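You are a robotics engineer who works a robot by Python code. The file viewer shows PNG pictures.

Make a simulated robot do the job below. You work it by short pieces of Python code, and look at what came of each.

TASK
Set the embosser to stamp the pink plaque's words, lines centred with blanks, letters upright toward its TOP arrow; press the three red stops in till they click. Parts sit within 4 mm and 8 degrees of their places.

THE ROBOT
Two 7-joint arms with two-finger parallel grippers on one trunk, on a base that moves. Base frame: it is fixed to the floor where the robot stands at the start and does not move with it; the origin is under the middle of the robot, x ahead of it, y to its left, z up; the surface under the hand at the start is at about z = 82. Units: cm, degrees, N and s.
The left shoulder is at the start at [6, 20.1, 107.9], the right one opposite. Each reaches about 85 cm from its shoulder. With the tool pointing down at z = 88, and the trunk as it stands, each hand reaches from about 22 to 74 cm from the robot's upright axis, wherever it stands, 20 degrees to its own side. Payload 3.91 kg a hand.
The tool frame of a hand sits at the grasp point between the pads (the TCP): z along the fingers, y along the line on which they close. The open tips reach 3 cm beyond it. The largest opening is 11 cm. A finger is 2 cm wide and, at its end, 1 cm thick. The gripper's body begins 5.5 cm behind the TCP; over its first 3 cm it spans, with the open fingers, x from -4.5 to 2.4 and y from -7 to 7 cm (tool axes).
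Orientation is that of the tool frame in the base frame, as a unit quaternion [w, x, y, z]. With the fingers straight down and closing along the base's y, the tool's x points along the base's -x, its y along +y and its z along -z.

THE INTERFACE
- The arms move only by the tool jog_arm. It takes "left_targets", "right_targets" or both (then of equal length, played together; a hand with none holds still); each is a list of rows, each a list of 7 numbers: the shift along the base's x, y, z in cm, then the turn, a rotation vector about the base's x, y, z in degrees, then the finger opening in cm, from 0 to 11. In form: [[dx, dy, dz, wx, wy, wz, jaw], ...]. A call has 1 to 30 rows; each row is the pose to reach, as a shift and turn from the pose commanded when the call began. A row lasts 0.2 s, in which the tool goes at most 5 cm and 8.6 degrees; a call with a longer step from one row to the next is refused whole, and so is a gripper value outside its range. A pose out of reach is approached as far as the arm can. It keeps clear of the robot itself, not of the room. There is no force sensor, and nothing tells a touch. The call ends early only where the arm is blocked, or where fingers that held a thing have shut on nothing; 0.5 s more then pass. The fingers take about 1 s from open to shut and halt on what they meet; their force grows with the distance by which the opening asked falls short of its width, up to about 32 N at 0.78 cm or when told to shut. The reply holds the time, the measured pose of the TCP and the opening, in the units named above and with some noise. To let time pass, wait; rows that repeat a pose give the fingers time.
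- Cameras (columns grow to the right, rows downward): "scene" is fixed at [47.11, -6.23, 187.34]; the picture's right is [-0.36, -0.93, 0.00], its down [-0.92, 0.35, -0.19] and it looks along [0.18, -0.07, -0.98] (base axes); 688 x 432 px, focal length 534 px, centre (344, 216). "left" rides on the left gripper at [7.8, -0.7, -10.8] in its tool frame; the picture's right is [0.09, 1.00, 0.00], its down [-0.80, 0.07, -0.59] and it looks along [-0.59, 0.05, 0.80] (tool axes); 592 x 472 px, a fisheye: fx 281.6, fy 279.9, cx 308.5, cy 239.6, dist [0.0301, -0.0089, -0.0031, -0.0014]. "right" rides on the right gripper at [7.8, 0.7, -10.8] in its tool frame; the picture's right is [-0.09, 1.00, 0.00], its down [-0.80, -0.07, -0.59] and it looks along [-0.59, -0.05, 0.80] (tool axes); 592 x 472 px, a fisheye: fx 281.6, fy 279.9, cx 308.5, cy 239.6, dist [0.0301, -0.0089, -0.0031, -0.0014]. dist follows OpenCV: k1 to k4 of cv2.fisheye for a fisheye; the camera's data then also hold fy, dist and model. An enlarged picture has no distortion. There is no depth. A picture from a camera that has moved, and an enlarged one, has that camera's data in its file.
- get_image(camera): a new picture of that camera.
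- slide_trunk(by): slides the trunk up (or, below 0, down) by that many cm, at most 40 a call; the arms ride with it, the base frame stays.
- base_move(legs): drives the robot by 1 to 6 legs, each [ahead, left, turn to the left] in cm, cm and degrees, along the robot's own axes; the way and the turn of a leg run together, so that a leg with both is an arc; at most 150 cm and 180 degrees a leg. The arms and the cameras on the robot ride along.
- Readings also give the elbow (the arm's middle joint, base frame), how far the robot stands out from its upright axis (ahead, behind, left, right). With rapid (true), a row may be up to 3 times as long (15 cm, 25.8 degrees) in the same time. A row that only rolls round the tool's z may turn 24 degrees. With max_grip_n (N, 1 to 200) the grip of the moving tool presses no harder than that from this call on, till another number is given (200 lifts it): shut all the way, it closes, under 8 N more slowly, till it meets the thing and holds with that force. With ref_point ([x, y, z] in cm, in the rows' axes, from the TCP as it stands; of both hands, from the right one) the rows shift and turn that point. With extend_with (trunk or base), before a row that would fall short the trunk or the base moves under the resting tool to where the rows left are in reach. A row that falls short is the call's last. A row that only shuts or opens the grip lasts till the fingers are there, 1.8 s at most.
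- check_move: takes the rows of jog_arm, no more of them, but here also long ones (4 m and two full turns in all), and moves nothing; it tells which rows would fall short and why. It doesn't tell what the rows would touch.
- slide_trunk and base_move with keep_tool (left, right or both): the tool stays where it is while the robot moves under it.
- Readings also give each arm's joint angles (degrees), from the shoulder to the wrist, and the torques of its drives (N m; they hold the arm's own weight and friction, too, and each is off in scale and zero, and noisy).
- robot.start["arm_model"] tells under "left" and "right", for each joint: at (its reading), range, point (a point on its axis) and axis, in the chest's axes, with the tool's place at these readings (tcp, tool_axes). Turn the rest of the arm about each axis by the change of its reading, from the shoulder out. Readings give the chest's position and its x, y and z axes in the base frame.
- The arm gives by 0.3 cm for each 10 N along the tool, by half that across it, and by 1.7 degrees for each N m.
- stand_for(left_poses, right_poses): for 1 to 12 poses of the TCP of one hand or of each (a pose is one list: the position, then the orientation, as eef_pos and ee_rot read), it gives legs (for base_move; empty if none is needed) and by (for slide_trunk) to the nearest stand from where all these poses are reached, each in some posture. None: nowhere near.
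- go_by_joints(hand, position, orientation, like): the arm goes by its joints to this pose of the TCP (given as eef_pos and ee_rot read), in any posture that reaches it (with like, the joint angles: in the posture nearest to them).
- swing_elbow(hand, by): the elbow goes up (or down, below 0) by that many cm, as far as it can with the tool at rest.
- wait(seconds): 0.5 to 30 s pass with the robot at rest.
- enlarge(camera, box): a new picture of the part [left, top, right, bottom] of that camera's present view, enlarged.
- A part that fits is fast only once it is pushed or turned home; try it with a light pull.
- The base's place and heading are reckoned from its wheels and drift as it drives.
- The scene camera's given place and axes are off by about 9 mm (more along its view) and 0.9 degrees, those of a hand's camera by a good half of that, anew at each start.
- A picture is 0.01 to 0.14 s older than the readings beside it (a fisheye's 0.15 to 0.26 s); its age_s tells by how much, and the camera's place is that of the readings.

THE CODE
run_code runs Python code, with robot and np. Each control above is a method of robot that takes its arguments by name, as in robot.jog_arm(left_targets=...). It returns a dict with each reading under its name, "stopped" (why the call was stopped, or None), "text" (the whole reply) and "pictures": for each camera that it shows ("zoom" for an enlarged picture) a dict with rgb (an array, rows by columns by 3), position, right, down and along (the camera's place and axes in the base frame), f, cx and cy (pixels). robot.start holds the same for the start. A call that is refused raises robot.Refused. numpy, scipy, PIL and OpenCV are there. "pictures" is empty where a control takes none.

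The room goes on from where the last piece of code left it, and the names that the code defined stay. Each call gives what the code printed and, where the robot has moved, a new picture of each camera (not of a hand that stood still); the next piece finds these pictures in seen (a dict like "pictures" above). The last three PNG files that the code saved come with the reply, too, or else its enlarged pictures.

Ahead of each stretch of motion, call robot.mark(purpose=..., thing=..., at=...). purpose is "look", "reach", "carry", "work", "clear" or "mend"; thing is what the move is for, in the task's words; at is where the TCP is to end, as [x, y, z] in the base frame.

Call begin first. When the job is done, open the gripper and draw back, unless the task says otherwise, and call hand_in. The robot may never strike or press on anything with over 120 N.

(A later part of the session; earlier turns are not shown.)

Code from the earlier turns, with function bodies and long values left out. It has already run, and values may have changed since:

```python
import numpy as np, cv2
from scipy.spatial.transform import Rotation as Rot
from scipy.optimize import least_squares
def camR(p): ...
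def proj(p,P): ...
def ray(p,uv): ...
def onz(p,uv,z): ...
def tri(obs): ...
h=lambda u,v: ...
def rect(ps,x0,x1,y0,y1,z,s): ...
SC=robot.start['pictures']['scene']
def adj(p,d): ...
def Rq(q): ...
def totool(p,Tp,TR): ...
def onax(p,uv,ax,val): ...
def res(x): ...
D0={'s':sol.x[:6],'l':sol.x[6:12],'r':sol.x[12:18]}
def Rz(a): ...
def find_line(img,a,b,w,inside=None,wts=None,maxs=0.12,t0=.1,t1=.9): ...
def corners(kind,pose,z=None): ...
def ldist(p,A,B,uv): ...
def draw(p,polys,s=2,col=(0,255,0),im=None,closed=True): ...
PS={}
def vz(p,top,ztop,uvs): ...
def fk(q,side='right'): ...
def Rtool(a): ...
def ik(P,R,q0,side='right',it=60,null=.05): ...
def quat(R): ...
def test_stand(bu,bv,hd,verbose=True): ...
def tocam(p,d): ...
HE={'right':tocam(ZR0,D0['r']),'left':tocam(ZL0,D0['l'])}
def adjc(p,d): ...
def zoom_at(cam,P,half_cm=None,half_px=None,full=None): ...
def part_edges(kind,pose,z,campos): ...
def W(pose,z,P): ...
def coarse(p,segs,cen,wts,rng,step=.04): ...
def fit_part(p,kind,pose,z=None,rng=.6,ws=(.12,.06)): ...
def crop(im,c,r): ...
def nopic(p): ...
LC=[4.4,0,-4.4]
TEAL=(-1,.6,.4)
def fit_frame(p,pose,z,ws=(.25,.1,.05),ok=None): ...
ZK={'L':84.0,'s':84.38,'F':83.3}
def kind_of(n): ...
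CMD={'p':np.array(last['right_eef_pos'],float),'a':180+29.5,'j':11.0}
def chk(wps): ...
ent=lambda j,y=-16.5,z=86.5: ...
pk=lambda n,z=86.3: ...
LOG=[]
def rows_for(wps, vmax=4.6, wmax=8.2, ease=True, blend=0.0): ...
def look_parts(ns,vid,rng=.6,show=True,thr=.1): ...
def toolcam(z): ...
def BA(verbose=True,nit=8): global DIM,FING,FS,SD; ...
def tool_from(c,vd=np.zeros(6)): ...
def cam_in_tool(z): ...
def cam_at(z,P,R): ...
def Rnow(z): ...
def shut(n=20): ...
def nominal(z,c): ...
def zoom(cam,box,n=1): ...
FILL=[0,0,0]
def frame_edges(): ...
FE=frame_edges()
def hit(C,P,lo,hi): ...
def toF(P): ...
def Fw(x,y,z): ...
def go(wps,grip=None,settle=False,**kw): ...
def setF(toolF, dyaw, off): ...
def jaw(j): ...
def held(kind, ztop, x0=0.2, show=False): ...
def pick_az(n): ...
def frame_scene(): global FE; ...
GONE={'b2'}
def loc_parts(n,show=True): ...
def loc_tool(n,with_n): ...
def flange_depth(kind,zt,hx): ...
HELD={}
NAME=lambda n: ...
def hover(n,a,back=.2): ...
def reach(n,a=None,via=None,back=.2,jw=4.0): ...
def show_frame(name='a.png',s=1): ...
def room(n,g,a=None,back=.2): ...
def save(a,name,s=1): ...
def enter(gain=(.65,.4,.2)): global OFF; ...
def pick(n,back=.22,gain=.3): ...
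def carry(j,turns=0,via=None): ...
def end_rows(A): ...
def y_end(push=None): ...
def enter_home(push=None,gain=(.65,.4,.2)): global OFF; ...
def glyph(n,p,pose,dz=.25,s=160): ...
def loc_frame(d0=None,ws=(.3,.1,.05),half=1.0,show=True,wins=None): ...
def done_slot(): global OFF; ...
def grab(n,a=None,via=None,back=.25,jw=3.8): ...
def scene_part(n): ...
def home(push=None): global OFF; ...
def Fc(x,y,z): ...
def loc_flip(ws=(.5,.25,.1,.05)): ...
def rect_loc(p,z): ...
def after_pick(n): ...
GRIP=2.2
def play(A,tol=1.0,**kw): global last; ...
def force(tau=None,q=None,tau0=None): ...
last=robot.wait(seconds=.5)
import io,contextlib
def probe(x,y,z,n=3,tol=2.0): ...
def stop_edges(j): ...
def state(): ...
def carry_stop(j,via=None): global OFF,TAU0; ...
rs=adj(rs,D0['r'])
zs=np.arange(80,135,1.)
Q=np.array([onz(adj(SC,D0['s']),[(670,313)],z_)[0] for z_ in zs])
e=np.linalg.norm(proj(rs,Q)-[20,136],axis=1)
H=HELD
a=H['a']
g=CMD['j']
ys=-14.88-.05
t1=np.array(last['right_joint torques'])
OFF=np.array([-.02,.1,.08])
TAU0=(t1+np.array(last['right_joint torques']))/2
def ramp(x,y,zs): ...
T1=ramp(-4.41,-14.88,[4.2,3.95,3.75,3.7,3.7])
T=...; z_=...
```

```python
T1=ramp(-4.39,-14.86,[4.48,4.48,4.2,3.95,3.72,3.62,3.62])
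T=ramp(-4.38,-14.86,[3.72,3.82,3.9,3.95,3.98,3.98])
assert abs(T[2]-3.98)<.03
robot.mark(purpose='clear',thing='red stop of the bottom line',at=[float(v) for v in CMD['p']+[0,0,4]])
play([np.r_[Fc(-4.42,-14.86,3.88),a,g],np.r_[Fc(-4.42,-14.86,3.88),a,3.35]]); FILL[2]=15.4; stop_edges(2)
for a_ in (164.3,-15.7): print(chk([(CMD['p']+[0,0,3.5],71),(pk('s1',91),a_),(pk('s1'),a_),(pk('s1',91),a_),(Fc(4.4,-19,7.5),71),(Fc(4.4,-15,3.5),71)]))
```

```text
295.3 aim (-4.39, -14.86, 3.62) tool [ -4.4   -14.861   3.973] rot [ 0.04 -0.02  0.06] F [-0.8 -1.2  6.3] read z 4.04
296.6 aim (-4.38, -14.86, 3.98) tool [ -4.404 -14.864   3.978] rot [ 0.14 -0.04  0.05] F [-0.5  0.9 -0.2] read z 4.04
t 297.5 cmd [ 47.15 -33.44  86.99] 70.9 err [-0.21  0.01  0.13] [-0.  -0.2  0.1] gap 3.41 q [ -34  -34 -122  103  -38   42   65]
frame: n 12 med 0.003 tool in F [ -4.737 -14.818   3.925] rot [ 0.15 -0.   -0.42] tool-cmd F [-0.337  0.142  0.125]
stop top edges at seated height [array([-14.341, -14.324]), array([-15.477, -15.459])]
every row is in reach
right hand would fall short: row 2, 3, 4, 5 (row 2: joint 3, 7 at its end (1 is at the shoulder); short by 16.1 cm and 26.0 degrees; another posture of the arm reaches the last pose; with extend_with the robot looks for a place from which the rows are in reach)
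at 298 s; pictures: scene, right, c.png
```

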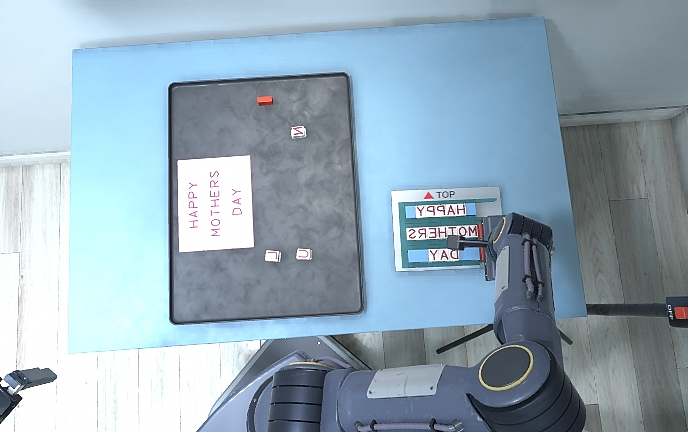

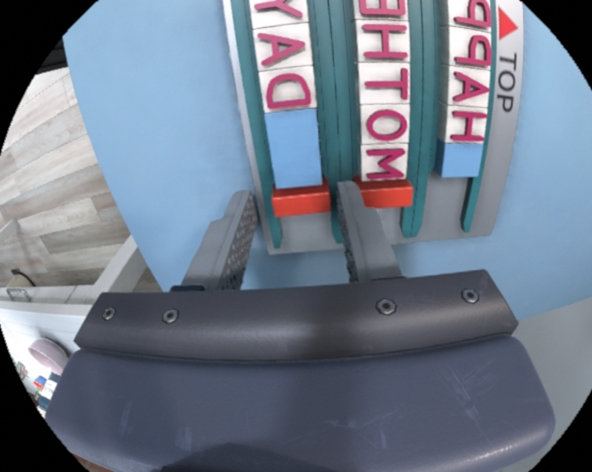

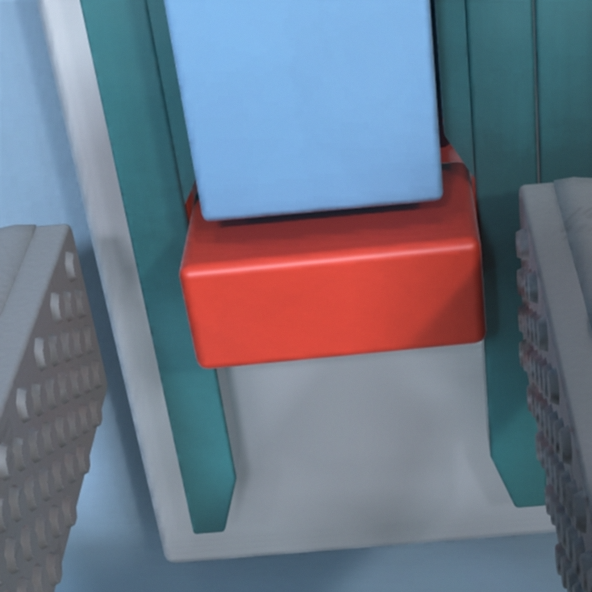

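```python
last=robot.wait(seconds=.5); print(last['right_finger_gap'],force())
def stop_pose(j,pp,name=None):
    full=nominal(robot.get_image(camera='right')['pictures']['right'],CMD)
    C0=np.array([[1.49,.585,0],[-1.49,.585,0],[-1.49,-.585,0],[1.49,-.585,0]]); x=np.array([LC[j],-14.89,1.2])
    z=zoom_at('right',W(PS['F'],ZK['F'],C0+x),full=full); p=dict(pp[0]); p.update({k:z[k] for k in ('rgb','f','cx','cy')})
    out=[]
    for y in (-14.31,-15.47):
        a_,b_=proj(p,[Fw(LC[j]-1.0,y,1.2),Fw(LC[j]+1.0,y,1.2)]); r=find_line(p['rgb'],a_,b_,8,maxs=.03); out.append(toF(onz(p,r[0],ZK['F']+1.2))[:,1])
    print(j,'edges',out)
    if name: save(draw(p,[W(PS['F'],ZK['F'],C0+x)]),name)
P,rv,pp=loc_frame(d0=Rz(PS['F'][2])@(OFF+[-.2,0,0]),half=.8,ws=(.5,.25,.1,.05),show=False)
stop_pose(2,pp,'a.png'); stop_pose(1,pp,'b.png')
```

```text
3.41 [-0.2 -0.3  0.2]
frame: n 12 med 0.004 tool in F [ -4.602 -14.787   3.897] rot [ 0.15 -0.01 -0.37] tool-cmd F [-0.202  0.173  0.097]
2 edges [array([-14.346, -14.333]), array([-15.481, -15.468])]
1 edges [array([-14.337, -14.329]), array([-15.475, -15.467])]
at 298 s; pictures: scene, a.png, b.png
```

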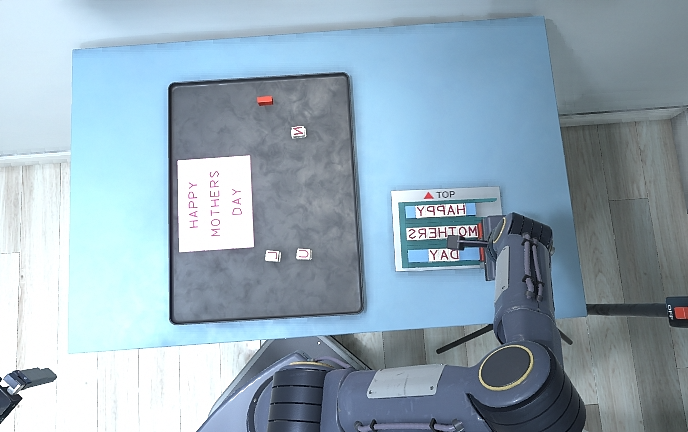

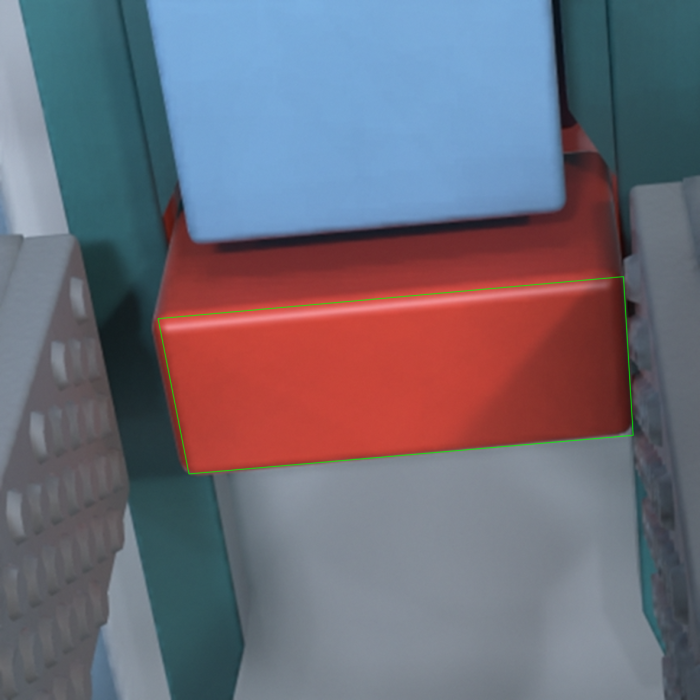

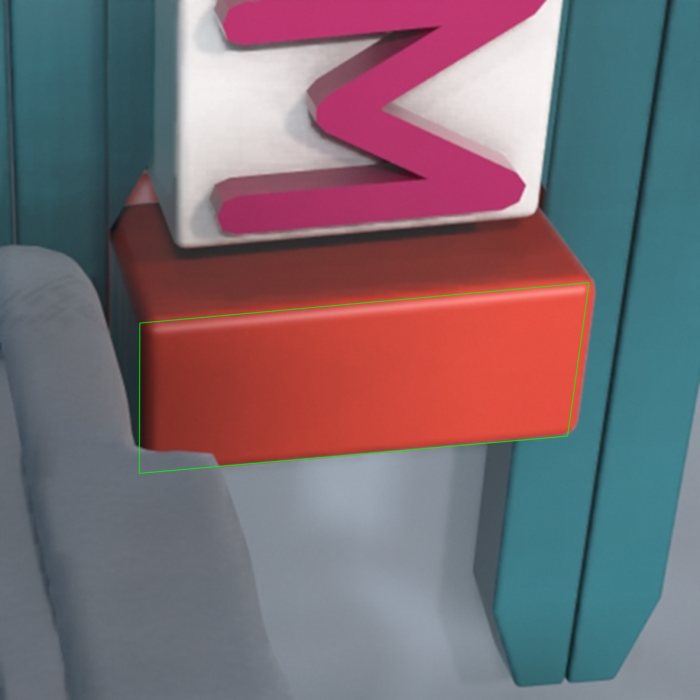

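```python
OFF=np.array([-.2,.17,.1]); ZT=2.45; TOFF=np.array([0,-.02,-.06]); n='s1'; a=PS[n][2]+90; hv=hover(n,a,0); tg=hv-[0,0,3.6]; jw=4.4
first=[np.r_[Fc(-4.42,-14.8,3.95),CMD['a'],3.35],np.r_[Fc(-4.42,-14.8,4.6),CMD['a'],3.35]]
keep=dict(CMD); CMD['p']=first[-1][:3].copy()
A=rows_for([(Fc(-4.42,-14.8,7.2),CMD['a']+2,3.35),(hv+[0,0,.6],a-2,jw),(tg+[0,0,1.5],a,jw)],blend=1.2); A[2:,4]=jw; CMD.update(keep)
robot.mark(purpose='reach',thing='red stop',at=[float(v) for v in tg])
play(np.vstack(first+[A,np.r_[tg+[0,0,.7],a,jw],np.r_[tg,a,jw],np.r_[tg,a,GRIP]])); GONE.add(n)
assert abs(last['right_finger_gap']-2.95)<.2
frame_scene(); after_pick(n); show_frame()
```

```text
t 303.6 cmd [92.82 -4.13 86.54] 164.4 err [-0.11  0.   -0.04] [ 0.3  0.2 -0.1] gap 2.88 q [-120  -63 -121   54  -70   79   32]
scene frame [ 0.065 -0.007  0.354] from home [-0.064  1.654 -1.596] 30 0.013
parts ['N'] 4 med 0.002 tool-cmd [ 0.008  0.021 -0.097] sdz 0.077
held x 0.03 [np.float64(0.07), np.float64(0.03), np.float64(0.02)]
zt 2.41 2.43
at 304 s; pictures: scene, right, b.png, a.png
```

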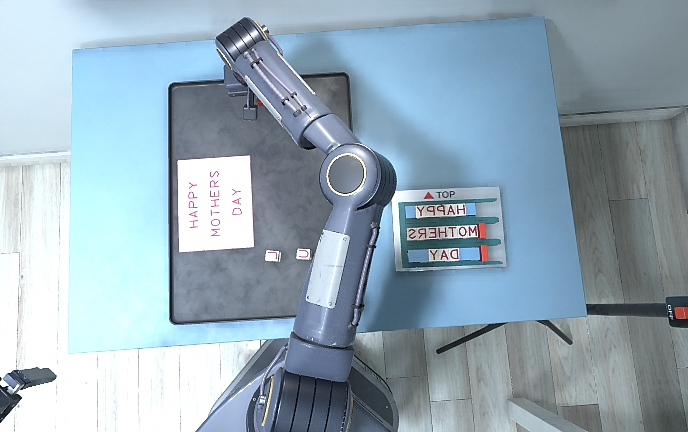

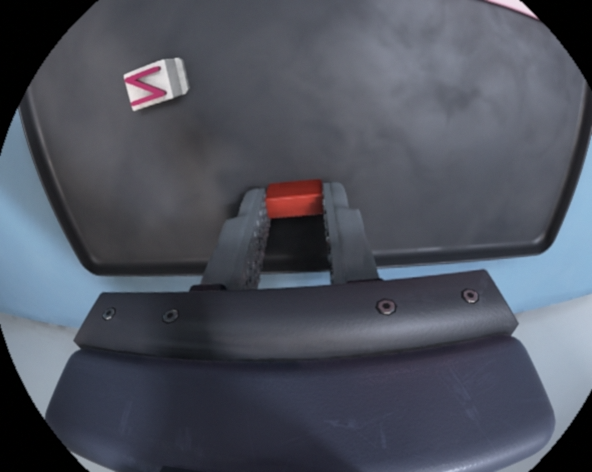

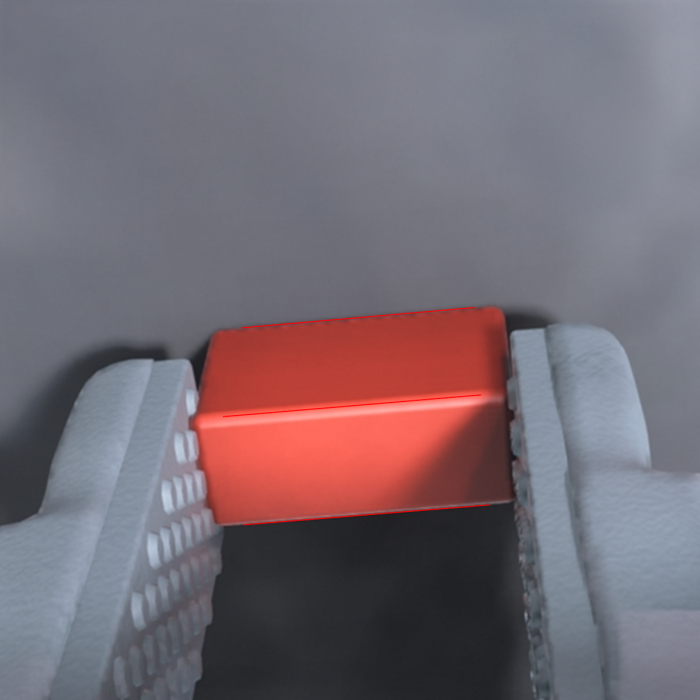

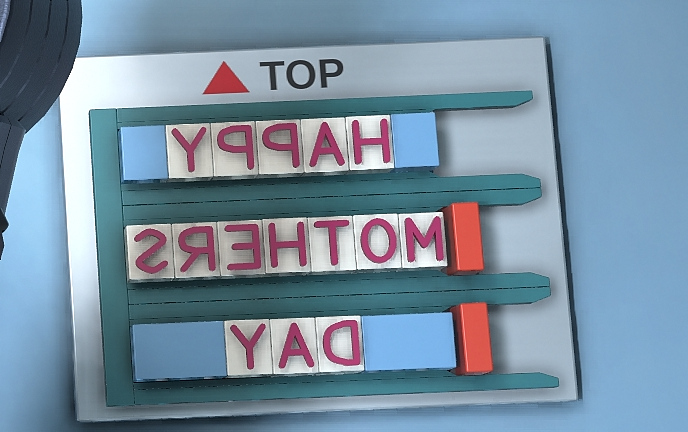

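```python
t_=chk([(CMD['p']+[0,0,4.4],160),(Fc(4.4,-19.3,7.9),73),(Fc(4.4,-19.3,4),71.2),(Fc(4.4,-15,3.5),71.2)]); assert 'every row' in t_, t_
OFF=np.array([-.06,0.,.05]); T,rv=carry_stop(0); print(last['right_elbow'])
```

```text
t 307.3 cmd [ 54.29 -40.45  87.14] 71.2 err [-0.3   0.07  0.21] [ 0.2  0.1 -0. ] gap 2.88 q [ -46  -45 -119   81  -47   58   70]
frame: n 21 med 0.006 tool in F [  4.233 -19.247   4.12 ] rot [-0.01  0.07 -0.07] tool-cmd F [-0.227  0.033  0.177]
held x 0.03 [np.float64(-0.05), np.float64(0.05), np.float64(0.02)]
t 308.9 cmd [ 55.8  -36.38  87.11] 71.3 err [-0.27 -0.07  0.09] [ 0.3  0.2 -0.1] gap 2.88 q [ -47  -42 -119   89  -47   54   76]
frame: n 5 med 0.003 tool in F [  4.47  -15.066   4.032] rot [0.03 0.11 0.05] tool-cmd F [-0.106 -0.123  0.115]
torques [2.33, 14.79, 4.25, -3.85, 0.05, -0.02, -0.05]
held x 0.03 [np.float64(-0.05), np.float64(0.05), np.float64(0.0)]
[34.36, -22.79, 126.2]
at 309 s; pictures: scene, right, b.png
```

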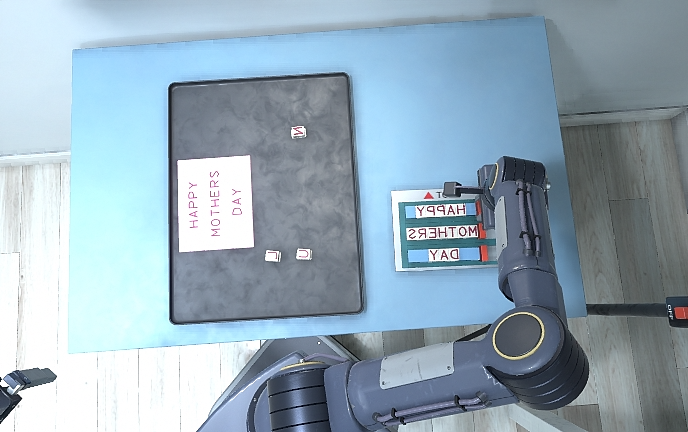

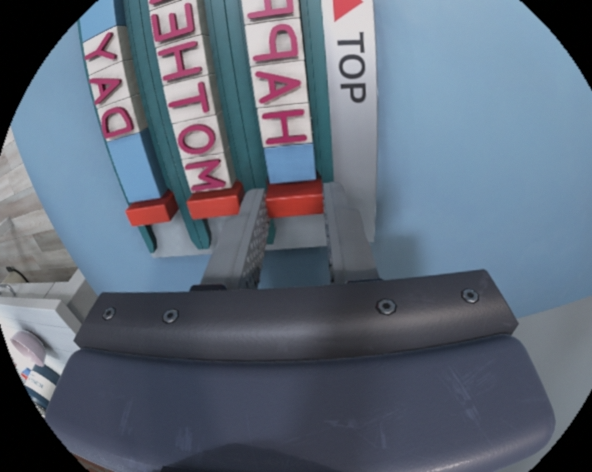

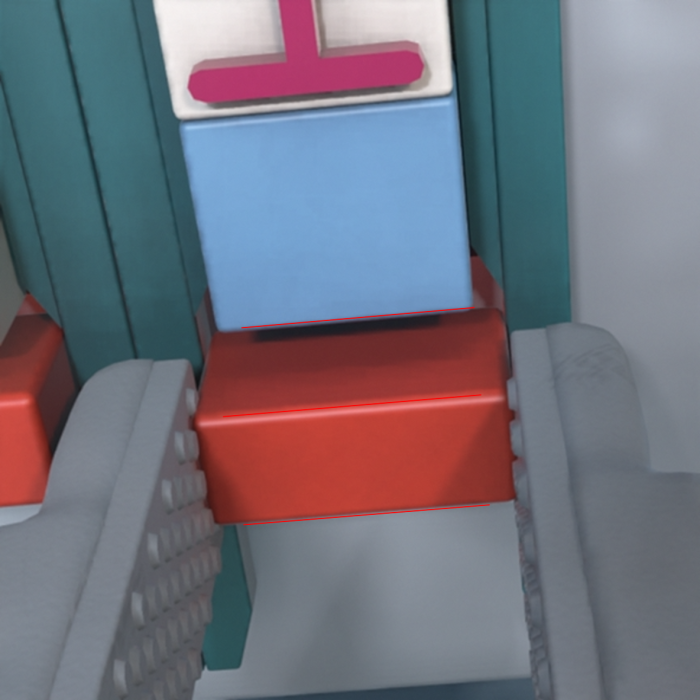

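```python
print(toF(CMD['p']), toF(CMD['p'])+OFF)
P,rv,pp=loc_frame(d0=Rz(PS['F'][2])@OFF,half=.8,wins=[[205,40,385,220],[110,70,290,250],[60,100,240,280],[130,20,310,200],[270,70,450,250]])
im=robot.get_image(camera='right')['pictures']['right']; save(im['rgb'],'b.png')
print(force())
```

```text
[[  4.577 -14.943   3.917]] [[  4.4   -14.93    3.993]]
frame: n 10 med 0.002 tool in F [  4.469 -15.074   4.035] rot [0.04 0.1  0.06] tool-cmd F [-0.107 -0.131  0.118]
[0. 0. 0.]
at 309 s; pictures: a.png, b.png
```

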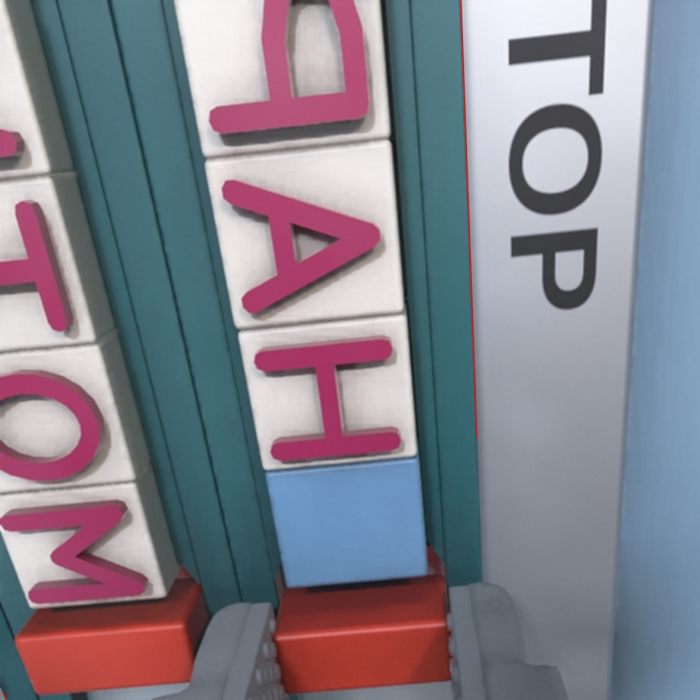

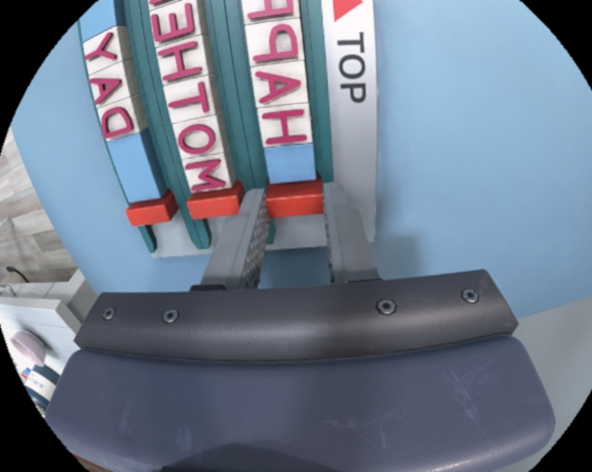

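```python
stop_pose(1,pp,'a.png'); stop_pose(2,pp,'b.png')
print(len(FE)); 
for e in FE: print(np.round(e,2).tolist())
```

```text
1 edges [array([-14.32 , -14.316]), array([-15.457, -15.449])]
2 edges [array([-14.324, -14.312]), array([-15.467, -15.442])]
83
[[5.64, -0.3, 0.0], [5.64, -2.5, 0.0], [6.4, -1.4, 0.0]]
[[5.64, -2.5, 0.0], [5.64, -4.5, 0.0], [6.4, -3.5, 0.0]]
[[5.64, -4.5, 0.0], [5.64, -6.5, 0.0], [6.4, -5.5, 0.0]]
[[5.64, -6.5, 0.0], [5.64, -8.5, 0.0], [6.4, -7.5, 0.0]]
[[5.64, -8.5, 0.0], [5.64, -10.5, 0.0], [6.4, -9.5, 0.0]]
[[5.64, -10.5, 0.0], [5.64, -12.3, 0.0], [6.4, -11.4, 0.0]]
[[5.64, -12.3, 0.0], [5.64, -13.6, 0.0], [6.4, -12.95, 0.0]]
[[5.94, -14.3, 0.0], [5.94, -16.0, 0.0], [6.4, -15.15, 0.0]]
[[5.94, -16.0, 0.0], [5.94, -17.7, 0.0], [6.4, -16.85, 0.0]]
[[5.64, -13.66, 0.0], [5.94, -14.16, 0.0], [6.4, -13.5, 0.0]]
[[5.94, -17.75, 0.0], [6.24, -18.57, 0.0], [6.5, -17.7, 0.0]]
[[3.16, -0.3, 0.0], [3.16, -2.5, 0.0], [2.4, -1.4, 0.0]]
[[3.16, -2.5, 0.0], [3.16, -4.5, 0.0], [2.4, -3.5, 0.0]]
[[3.16, -4.5, 0.0], [3.16, -6.5, 0.0], [2.4, -5.5, 0.0]]
[[3.16, -6.5, 0.0], [3.16, -8.5, 0.0], [2.4, -7.5, 0.0]]
[[3.16, -8.5, 0.0], [3.16, -10.5, 0.0], [2.4, -9.5, 0.0]]
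[[3.16, -10.5, 0.0], [3.16, -12.3, 0.0], [2.4, -11.4, 0.0]]
[[3.16, -12.3, 0.0], [3.16, -13.6, 0.0], [2.4, -12.95, 0.0]]
[[2.86, -14.3, 0.0], [2.86, -16.0, 0.0], [2.4, -15.15, 0.0]]
[[2.86, -16.0, 0.0], [2.86, -17.7, 0.0], [2.4, -16.85, 0.0]]
[[3.16, -13.66, 0.0], [2.86, -14.16, 0.0], [2.4, -13.5, 0.0]]
[[2.86, -17.75, 0.0], [2.56, -18.57, 0.0], [2.3, -17.7, 0.0]]
[[3.3, 0.0, 0.0], [5.5, 0.0, 0.0], [4.4, 0.6, 0.0]]
[[1.25, -0.3, 0.0], [1.25, -2.5, 0.0], [2.0, -1.4, 0.0]]
[[1.25, -2.5, 0.0], [1.25, -4.5, 0.0], [2.0, -3.5, 0.0]]
[[1.25, -4.5, 0.0], [1.25, -6.5, 0.0], [2.0, -5.5, 0.0]]
[[1.25, -6.5, 0.0], [1.25, -8.5, 0.0], [2.0, -7.5, 0.0]]
[[1.25, -8.5, 0.0], [1.25, -10.5, 0.0], [2.0, -9.5, 0.0]]
[[1.25, -10.5, 0.0], [1.25, -12.3, 0.0], [2.0, -11.4, 0.0]]
[[1.25, -12.3, 0.0], [1.25, -13.6, 0.0], [2.0, -12.95, 0.0]]
[[1.54, -14.3, 0.0], [1.54, -16.0, 0.0], [2.0, -15.15, 0.0]]
[[1.54, -16.0, 0.0], [1.54, -17.7, 0.0], [2.0, -16.85, 0.0]]
[[1.25, -13.66, 0.0], [1.54, -14.16, 0.0], [2.0, -13.5, 0.0]]
[[1.54, -17.75, 0.0], [1.84, -18.57, 0.0], [2.1, -17.7, 0.0]]
[[-1.25, -0.3, 0.0], [-1.25, -2.5, 0.0], [-2.0, -1.4, 0.0]]
[[-1.25, -2.5, 0.0], [-1.25, -4.5, 0.0], [-2.0, -3.5, 0.0]]
[[-1.25, -4.5, 0.0], [-1.25, -6.5, 0.0], [-2.0, -5.5, 0.0]]
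[[-1.25, -6.5, 0.0], [-1.25, -8.5, 0.0], [-2.0, -7.5, 0.0]]
[[-1.25, -8.5, 0.0], [-1.25, -10.5, 0.0], [-2.0, -9.5, 0.0]]
[[-1.25, -10.5, 0.0], [-1.25, -12.3, 0.0], [-2.0, -11.4, 0.0]]
[[-1.25, -12.3, 0.0], [-1.25, -13.6, 0.0], [-2.0, -12.95, 0.0]]
[[-1.54, -14.3, 0.0], [-1.54, -16.0, 0.0], [-2.0, -15.15, 0.0]]
[[-1.54, -16.0, 0.0], [-1.54, -17.7, 0.0], [-2.0, -16.85, 0.0]]
[[-1.25, -13.66, 0.0], [-1.54, -14.16, 0.0], [-2.0, -13.5, 0.0]]
[[-1.54, -17.75, 0.0], [-1.84, -18.57, 0.0], [-2.1, -17.7, 0.0]]
[[-1.1, 0.0, 0.0], [1.1, 0.0, 0.0], [0.0, 0.6, 0.0]]
[[-3.16, -0.3, 0.0], [-3.16, -2.5, 0.0], [-2.4, -1.4, 0.0]]
[[-3.16, -2.5, 0.0], [-3.16, -4.5, 0.0], [-2.4, -3.5, 0.0]]
[[-3.16, -4.5, 0.0], [-3.16, -6.5, 0.0], [-2.4, -5.5, 0.0]]
[[-3.16, -6.5, 0.0], [-3.16, -8.5, 0.0], [-2.4, -7.5, 0.0]]
[[-3.16, -8.5, 0.0], [-3.16, -10.5, 0.0], [-2.4, -9.5, 0.0]]
[[-3.16, -10.5, 0.0], [-3.16, -12.3, 0.0], [-2.4, -11.4, 0.0]]
[[-3.16, -12.3, 0.0], [-3.16, -13.6, 0.0], [-2.4, -12.95, 0.0]]
[[-2.86, -14.3, 0.0], [-2.86, -16.0, 0.0], [-2.4, -15.15, 0.0]]
[[-2.86, -16.0, 0.0], [-2.86, -17.7, 0.0], [-2.4, -16.85, 0.0]]
[[-3.16, -13.66, 0.0], [-2.86, -14.16, 0.0], [-2.4, -13.5, 0.0]]
[[-2.86, -17.75, 0.0], [-2.56, -18.57, 0.0], [-2.3, -17.7, 0.0]]
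[[-5.64, -0.3, 0.0], [-5.64, -2.5, 0.0], [-6.4, -1.4, 0.0]]
[[-5.64, -2.5, 0.0], [-5.64, -4.5, 0.0], [-6.4, -3.5, 0.0]]
[[-5.64, -4.5, 0.0], [-5.64, -6.5, 0.0], [-6.4, -5.5, 0.0]]
[[-5.64, -6.5, 0.0], [-5.64, -8.5, 0.0], [-6.4, -7.5, 0.0]]
[[-5.64, -8.5, 0.0], [-5.64, -10.5, 0.0], [-6.4, -9.5, 0.0]]
[[-5.64, -10.5, 0.0], [-5.64, -12.3, 0.0], [-6.4, -11.4, 0.0]]
[[-5.64, -12.3, 0.0], [-5.64, -13.6, 0.0], [-6.4, -12.95, 0.0]]
[[-5.94, -14.3, 0.0], [-5.94, -16.0, 0.0], [-6.4, -15.15, 0.0]]
[[-5.94, -16.0, 0.0], [-5.94, -17.7, 0.0], [-6.4, -16.85, 0.0]]
[[-5.64, -13.66, 0.0], [-5.94, -14.16, 0.0], [-6.4, -13.5, 0.0]]
[[-5.94, -17.75, 0.0], [-6.24, -18.57, 0.0], [-6.5, -17.7, 0.0]]
[[-5.5, 0.0, 0.0], [-3.3, 0.0, 0.0], [-4.4, 0.6, 0.0]]
[[1.85, -18.57, 0.0], [2.55, -18.57, 0.0], [2.2, -18.0, 0.0]]
[[6.6, 1.0, 0.0], [6.6, -3.0, 0.0], [6.0, -1.0, 0.0]]
[[6.6, -3.0, 0.0], [6.6, -6.0, 0.0], [6.0, -4.5, 0.0]]
[[6.6, -6.0, 0.0], [6.6, -9.0, 0.0], [6.0, -7.5, 0.0]]
[[6.6, -9.0, 0.0], [6.6, -12.0, 0.0], [6.0, -10.5, 0.0]]
[[6.6, -12.0, 0.0], [6.6, -15.0, 0.0], [6.0, -13.5, 0.0]]
[[6.6, -15.0, 0.0], [6.6, -18.4, 0.0], [6.0, -16.7, 0.0]]
[[-1.85, -18.57, 0.0], [-2.55, -18.57, 0.0], [-2.2, -18.0, 0.0]]
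[[-6.6, 1.0, 0.0], [-6.6, -3.0, 0.0], [-6.0, -1.0, 0.0]]
[[-6.6, -3.0, 0.0], [-6.6, -6.0, 0.0], [-6.0, -4.5, 0.0]]
[[-6.6, -6.0, 0.0], [-6.6, -9.0, 0.0], [-6.0, -7.5, 0.0]]
[[-6.6, -9.0, 0.0], [-6.6, -12.0, 0.0], [-6.0, -10.5, 0.0]]
[[-6.6, -12.0, 0.0], [-6.6, -15.0, 0.0], [-6.0, -13.5, 0.0]]
[[-6.6, -15.0, 0.0], [-6.6, -18.4, 0.0], [-6.0, -16.7, 0.0]]
at 309 s; pictures: a.png, b.png
```

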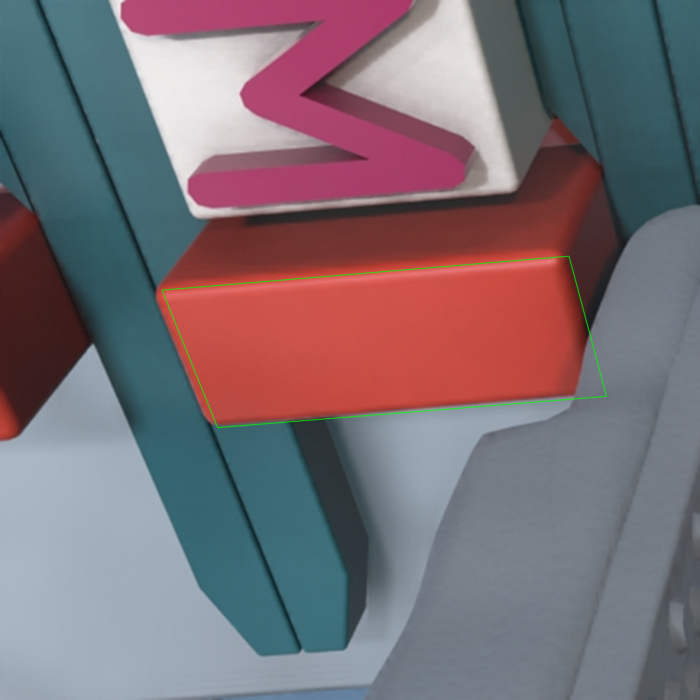

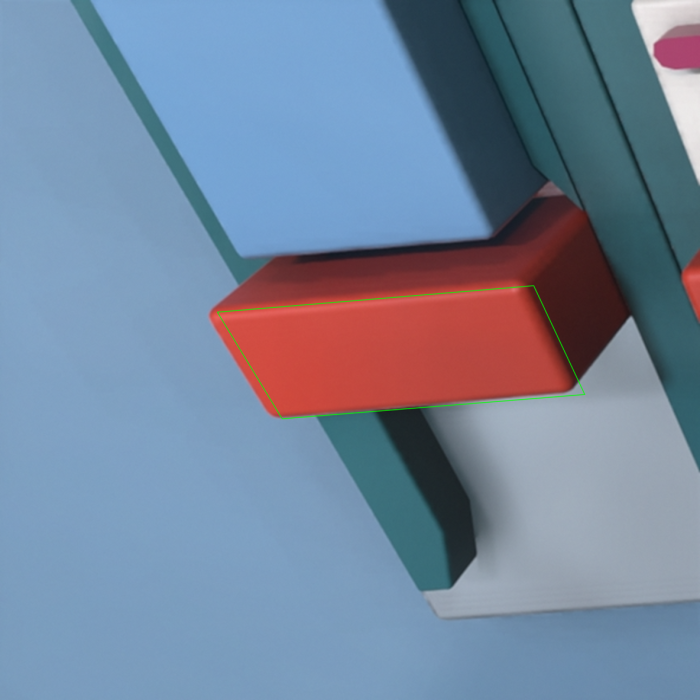

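```python
def loc2(d0=None,ws=(.3,.1,.05),show=False,wins=None,quiet=False):
    wins=wins or [[215,30,385,200],[110,60,260,210],[110,150,240,280],[130,0,300,170]]
    zs=[zoom('right',b) for b in wins]
    d=np.r_[Rz(PS['F'][2])@OFF if d0 is None else d0,0,0,0]
    ps=[adjc(z,HE['right']) for z in zs]; C=toF(ps[0]['position']+d[:3])[0]; T=toF(CMD['p']+d[:3])[0]
    boxes=[((c-1.2,-L-.05,-.1),(c+1.2,.05,0.85)) for c,L in zip(LC,[14,14,14])]+[((c-1.55,-15.55,-.1),(c+1.55,-14.25,1.3)) for c in LC]
    g=max(last['right_finger_gap'],3.0)/2
    boxes+=[(T+[-g-1.3,-1.1,-3.1],T+[g+1.3,1.1,-1]),(T+[-g-2,-1.2,-1],T+[g+2,1.2,6])]
    vis=[e for e in FE if not any(hit(C,e[0]+np.outer([.1,.5,.9],e[1]-e[0])+[0,0,0.0],*b) for b in boxes)]
    for wcm in ws:
        obs=[]
        for i,p0 in enumerate(ps):
            p=adj(p0,d)
            for e in vis:
                Pw=W(PS['F'],ZK['F'],e); dep=(Pw-p['position'])@p['along']
                if dep.min()<3: continue
                a,b,c=proj(p,Pw); sc=p['f']/dep[2]
                r=find_line(p['rgb'],a,b,int(min(40,max(2,round(wcm*sc)))),c,TEAL,maxs=.04)
                if r is not None and r[1]>2.0: obs.append((i,Pw[:2],r[0],sc,e[:2]))
        def f(x):
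            q=[adj(p,x) for p in ps]; return np.concatenate([ldist(q[i],*Pw,u)/sc/.02 for i,Pw,u,sc,e in obs]+[x/[.5,.5,.5,.2,.2,.4]])
        s=least_squares(f,d,loss='soft_l1'); d=s.x
    er=s.fun[:-6]*.02
    P,R=tool_from(zs[0],d); rv=np.degrees(Rot.from_matrix(R@Rtool(PS['F'][2]+90).T).as_rotvec())@Rz(PS['F'][2])
    if not quiet: print('frame2: n',len(obs),'of',len(vis),'med',np.median(np.abs(er)).round(3),'tool in F',toF(P)[0],'rot',rv.round(2),'tool-cmd F',(P-CMD['p'])@Rz(PS['F'][2]))
    pp=[adj(p,d) for p in ps]
    if show:
        for p,n in zip(pp[:3],['a.png','b.png','c.png']): save(draw(p,[W(PS['F'],ZK['F'],e[:2]) for e in vis],col=(255,0,0)),n)
    return P,rv,pp
P,rv,pp=loc2(d0=Rz(PS['F'][2])@np.array([-.11,-.12,.1]),ws=(.2,.1,.05),show=True)
stop_pose(1,pp); stop_pose(2,pp); held('s',HELD['zt'],x0=HELD['hx'])
```

```text
frame2: n 52 of 34 med 0.007 tool in F [  4.51  -15.12    3.908] rot [-0.02  0.85  0.01] tool-cmd F [-0.067 -0.176 -0.01 ]
1 edges [array([-14.335, -14.322]), array([-15.468, -15.449])]
2 edges [array([-14.293, -14.278]), array([-15.507, -15.472])]
held x 0.03 [np.float64(-0.05), np.float64(0.05), np.float64(0.0)]
at 309 s; pictures: a.png, b.png, c.png
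```

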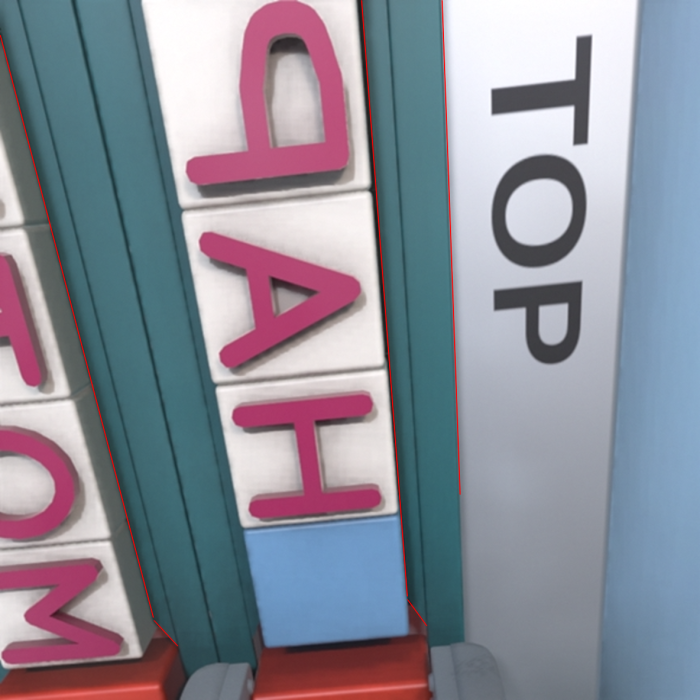

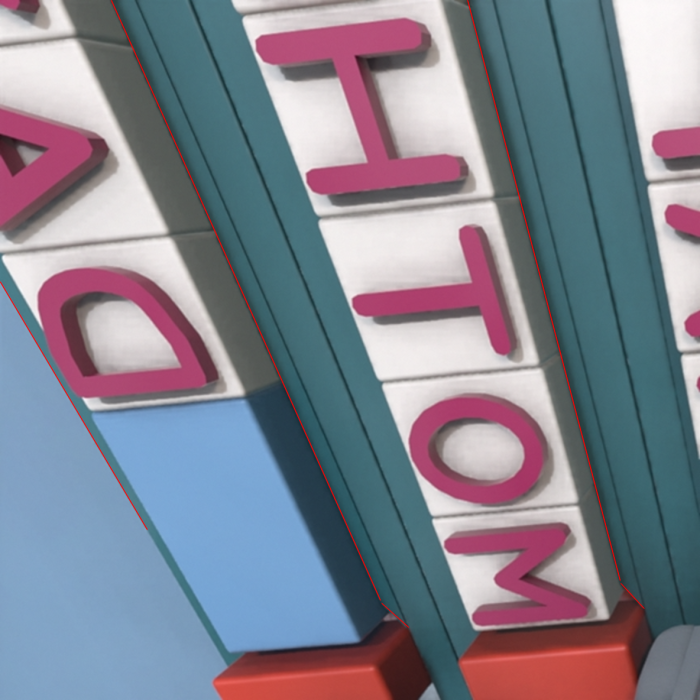

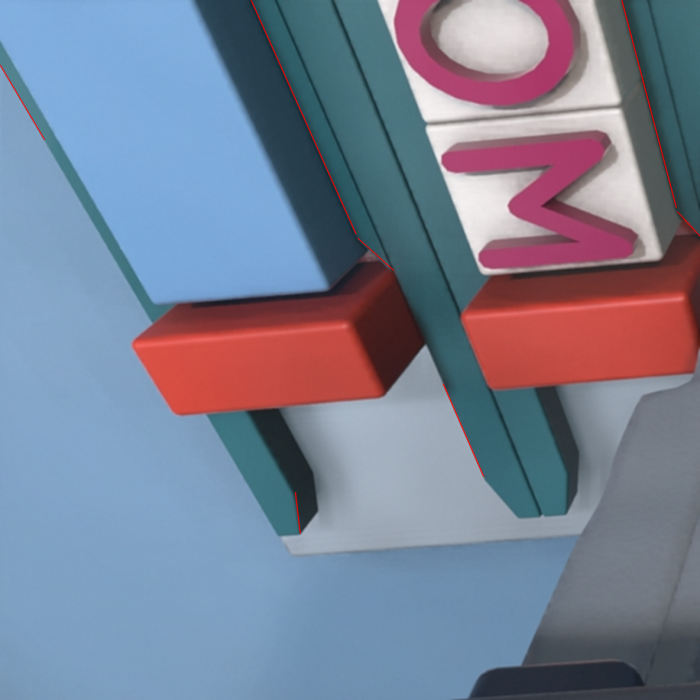

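```python
OFF=np.array([-.12,-.11,.05])
def ramp2(x,y,zs,wait=0):
    with contextlib.redirect_stdout(io.StringIO()):
        play([np.r_[Fc(x,y,z),CMD['a'],CMD['j']] for z in zs],tol=2)
        d0=Rz(PS['F'][2])@OFF+[0,0,max(0,LOG[-1][1][2]-.1)]
        P1,rv1,_=loc_frame(d0=d0,half=.8,ws=(.3,.1,.05),show=False)
        P,rv,pp=loc2(d0=d0,ws=(.2,.1,.05))
    print(last['time'],'aim',(x,y,zs[-1]),'tool',toF(P)[0],'rot',rv.round(2),'| alt',toF(P1)[0],'F',force(),'read z',round(last['right_eef_pos'][2]-ZK['F'],2)); return pp
robot.mark(purpose='work',thing='red stop',at=[float(v) for v in Fc(4.405,-14.91,3.62)])
pp=ramp2(4.405,-14.91,[3.9,3.78,3.72,3.72])
stop_pose(1,pp); held('s',HELD['zt'],x0=HELD['hx']); save(pp[0]['rgb'],'a.png')
```

```text
309.8 aim (4.405, -14.91, 3.72) tool [  4.498 -14.839   3.76 ] rot [-0.08  0.8   0.12] | alt [  4.453 -14.761   3.867] F [0.  0.  3.6] read z 3.93
1 edges [array([-14.342, -14.327]), array([-15.48 , -15.458])]
held x 0.04 [np.float64(0.0), np.float64(0.05), np.float64(-0.02)]
at 310 s; pictures: scene, a.png
```

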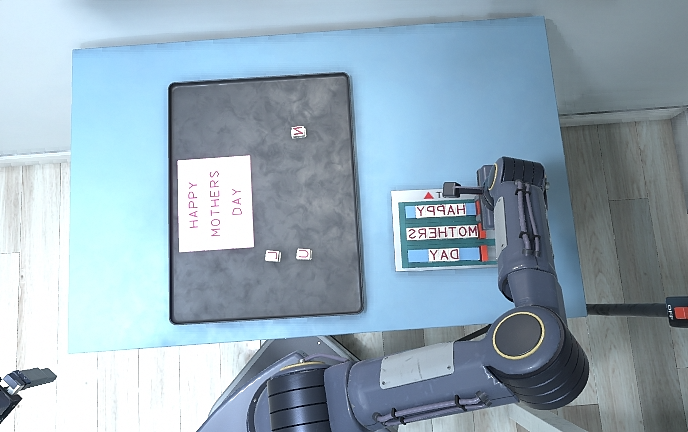

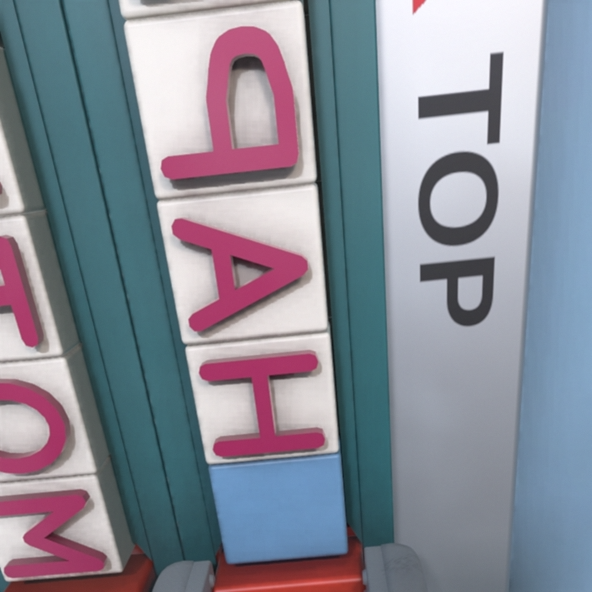

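```python
z0=zoom('right',[180,140,340,260]); save(z0['rgb'],'b.png')
pp=ramp2(4.39,-14.97,[3.6,3.5,3.45,3.45,3.45])
stop_pose(1,pp); stop_pose(0,pp); held('s',HELD['zt'],x0=HELD['hx']); z1=zoom('right',[180,140,340,260]); save(z1['rgb'],'c.png')
```

```text
310.9 aim (4.39, -14.97, 3.45) tool [  4.47  -14.89    3.646] rot [0.02 0.62 0.09] | alt [  4.439 -14.815   3.737] F [-0.7  0.6  8.3] read z 3.8
1 edges [array([-14.343, -14.324]), array([-15.477, -15.455])]
0 edges [array([-14.318, -14.303]), array([-15.442, -15.429])]
held x 0.04 [np.float64(0.0), np.float64(0.05), np.float64(-0.01)]
at 311 s; pictures: scene, b.png, c.png
```

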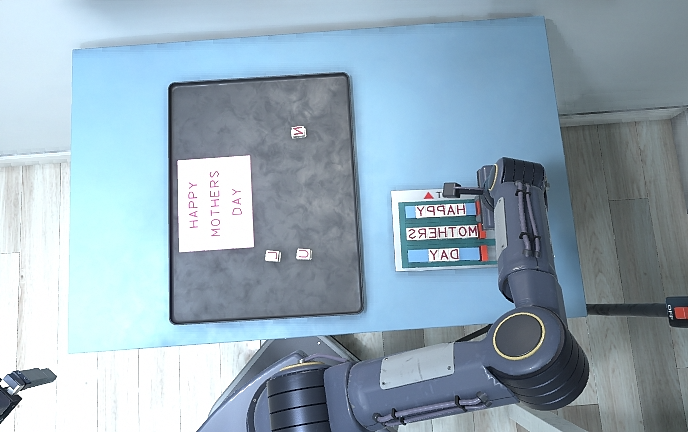

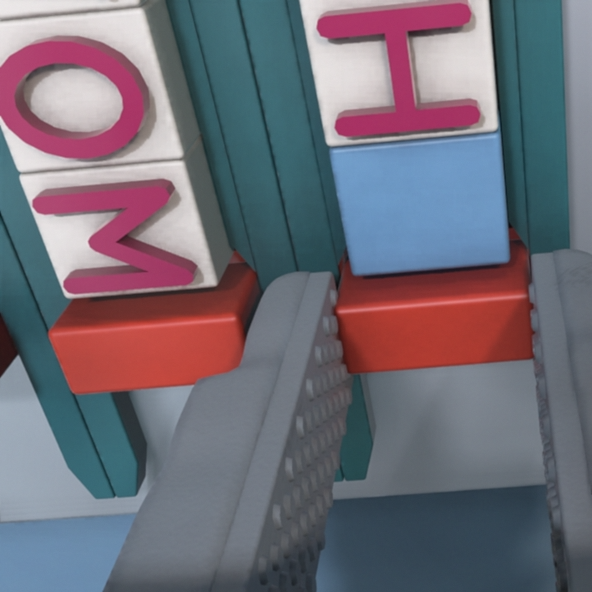

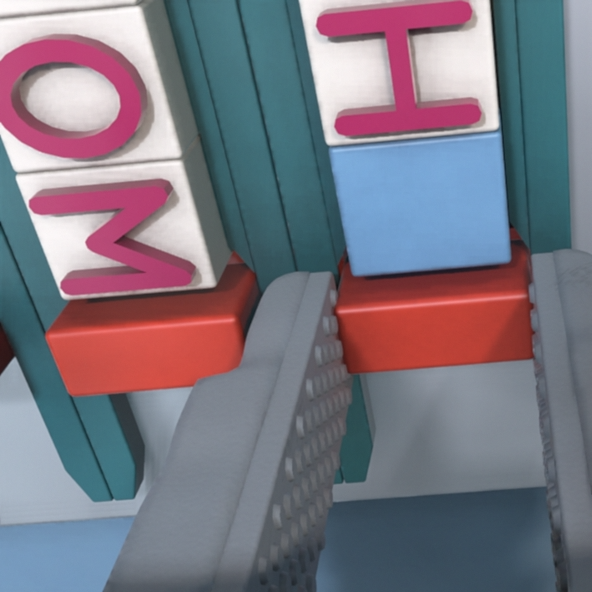

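```python
pp=ramp2(4.39,-14.97,[3.52,3.59,3.65,3.69,3.69,3.69])
stop_pose(1,pp); stop_pose(0,pp); z2=zoom('right',[180,140,340,260]); save(z2['rgb'],'c.png')
```

```text
312.2 aim (4.39, -14.97, 3.69) tool [  4.47  -14.89    3.648] rot [0.02 0.62 0.1 ] | alt [  4.44  -14.814   3.74 ] F [-0.4  0.8  4.7] read z 3.8
1 edges [array([-14.339, -14.325]), array([-15.474, -15.452])]
0 edges [array([-14.316, -14.304]), array([-15.441, -15.427])]
at 312 s; pictures: scene, c.png
```

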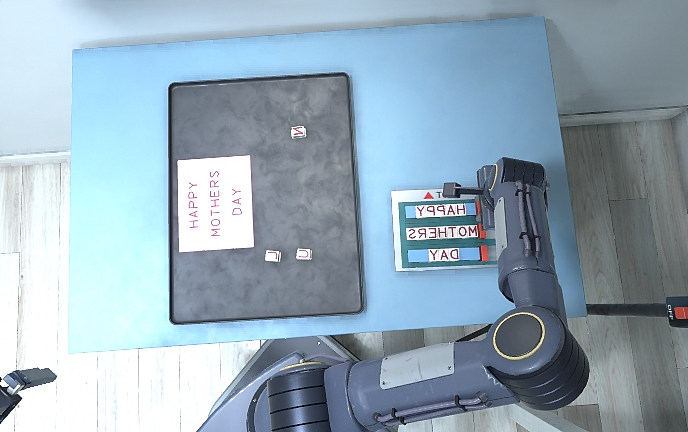

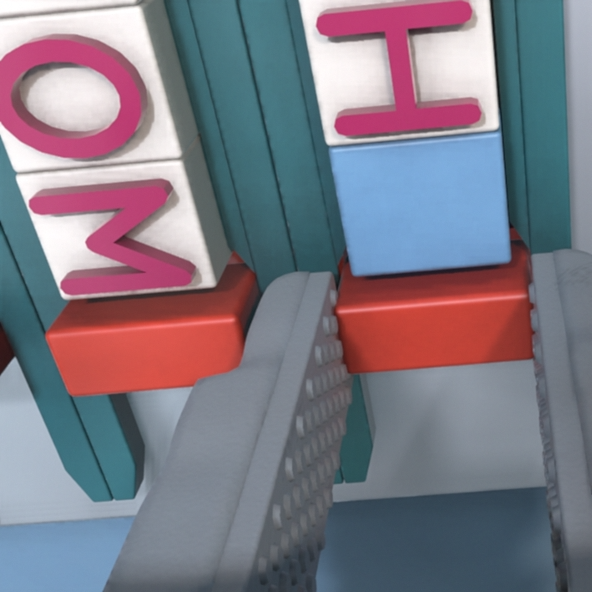

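```python
for l in LOG[-26:]:
    print(toF(l[0]['p'])[0].round(2), l[0]['j'], (l[1]@Rz(PS['F'][2])).round(2), 'read z', round(toF(l[0]['p'])[0][2]+l[1][2],2), l[2].round(2))
for i in range(5):
    r=robot.get_image(camera='right')
    print(r.get('time'), r.get('right_eef_pos'), r.get('right_joint torques'))
print(last['right_joint torques'],TAU0)
```

```text
[ -0.07 -14.76   3.53] 2.2 [-0.24 -0.16  0.03] read z 3.56 [0.09 0.07 0.08]
[ -0.07 -14.76   3.58] 2.2 [-0.24 -0.16 -0.02] read z 3.56 [0.09 0.07 0.08]
[ -0.09 -14.76   3.5 ] 3.6 [-0.22  0.04  0.14] read z 3.64 [0.19 0.13 0.08]
[-13.55  31.04   7.1 ] 4.0 [-0.2  -0.11  0.08] read z 7.19 [ 0.04 -0.16  0.09]
[-13.5   30.97   3.5 ] 2.2 [-0.27 -0.08 -0.  ] read z 3.5 [ 0.04 -0.16 -0.01]
[ -4.52 -19.33   4.15] 2.2 [-0.04 -0.18  0.13] read z 4.28 [ 0.07 -0.09  0.05]
[ -4.54 -14.96   4.14] 2.2 [-0.13 -0.08  0.02] read z 4.17 [ 0.04 -0.25  0.08]
[ -4.55 -15.     3.89] 2.2 [-0.14 -0.1   0.13] read z 4.02 [ 0.07 -0.09  0.08]
[ -4.55 -15.     3.54] 2.2 [-0.14 -0.1   0.47] read z 4.01 [-0.12 -0.23 -0.08]
[ -4.58 -14.99   3.99] 2.2 [-0.23 -0.03  0.18] read z 4.17 [-0.05 -0.32  0.02]
[ -4.58 -14.99   4.04] 2.2 [-0.22 -0.06  0.14] read z 4.18 [ 0.23 -0.12  0.08]
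[ -4.55 -14.97   4.4 ] 2.2 [-0.13 -0.01  0.12] read z 4.52 [ 0.07 -0.09  0.08]
[ -4.55 -14.97   3.62] 2.2 [-0.21  0.04  0.46] read z 4.08 [ 0.04 -0.25  0.08]
[ -4.55 -14.96   3.87] 2.2 [-0.21  0.03  0.21] read z 4.08 [ 0.04 -0.25  0.02]
[ -4.55 -14.96   3.91] 2.2 [-0.22  0.03  0.17] read z 4.08 [ 0.04 -0.25  0.02]
[ -4.55 -14.96   3.95] 2.2 [-0.22  0.03  0.13] read z 4.08 [ 0.04 -0.25  0.02]
[ -4.55 -14.96   3.99] 2.2 [-0.21 -0.03  0.09] read z 4.08 [-0.03 -0.16  0.08]
[ -4.53 -14.95   3.54] 2.2 [-0.25 -0.09  0.5 ] read z 4.04 [-0.12 -0.23  0.08]
[ -4.52 -14.95   3.9 ] 2.2 [-0.27 -0.1   0.14] read z 4.04 [-0.12 -0.23  0.08]
[ -4.56 -14.95   3.8 ] 3.35 [-0.2  -0.05  0.13] read z 3.93 [-0.03 -0.16  0.08]
[29.26 27.49  3.34] 2.2 [-0.11 -0.03 -0.04] read z 3.31 [ 0.26  0.2  -0.08]
[  4.46 -19.28   3.94] 2.2 [-0.31 -0.03  0.21] read z 4.16 [ 0.19  0.13 -0.05]
[  4.58 -14.94   3.92] 2.2 [-0.23 -0.16  0.09] read z 4.01 [ 0.28  0.2  -0.09]
[  4.53 -14.8    3.67] 2.2 [-0.24 -0.25  0.26] read z 3.93 [ 0.19  0.13 -0.09]
[  4.51 -14.86   3.4 ] 2.2 [-0.2 -0.3  0.4] read z 3.8 [ 0.16 -0.03 -0.09]
[  4.51 -14.86   3.64] 2.2 [-0.2  -0.3   0.16] read z 3.8 [ 0.16 -0.03 -0.09]
None None None
None None None
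None None None
None None None
None None None
[1.68, 13.24, 3.53, -3.44, -0.14, -0.13, 0.0] [ 2.33 14.79  4.25 -3.85  0.05 -0.02 -0.05]
at 312 s; pictures: none, as the robot has not moved
```

```python
pp=ramp2(4.39,-14.97,[3.72,3.75,3.76,3.76,3.76])
stop_pose(1,pp); stop_pose(0,pp); print(last['right_joint torques'])
```

```text
313.3 aim (4.39, -14.97, 3.76) tool [  4.469 -14.891   3.645] rot [0.02 0.63 0.09] | alt [  4.439 -14.814   3.741] F [0.1 0.9 1.5] read z 3.8
1 edges [array([-14.337, -14.323]), array([-15.474, -15.452])]
0 edges [array([-14.318, -14.303]), array([-15.441, -15.427])]
[1.97, 14.35, 3.85, -3.91, -0.18, 0.0, 0.02]
at 313 s; pictures: scene, 953_zoom.png, 955_zoom.png, 957_zoom.png
```

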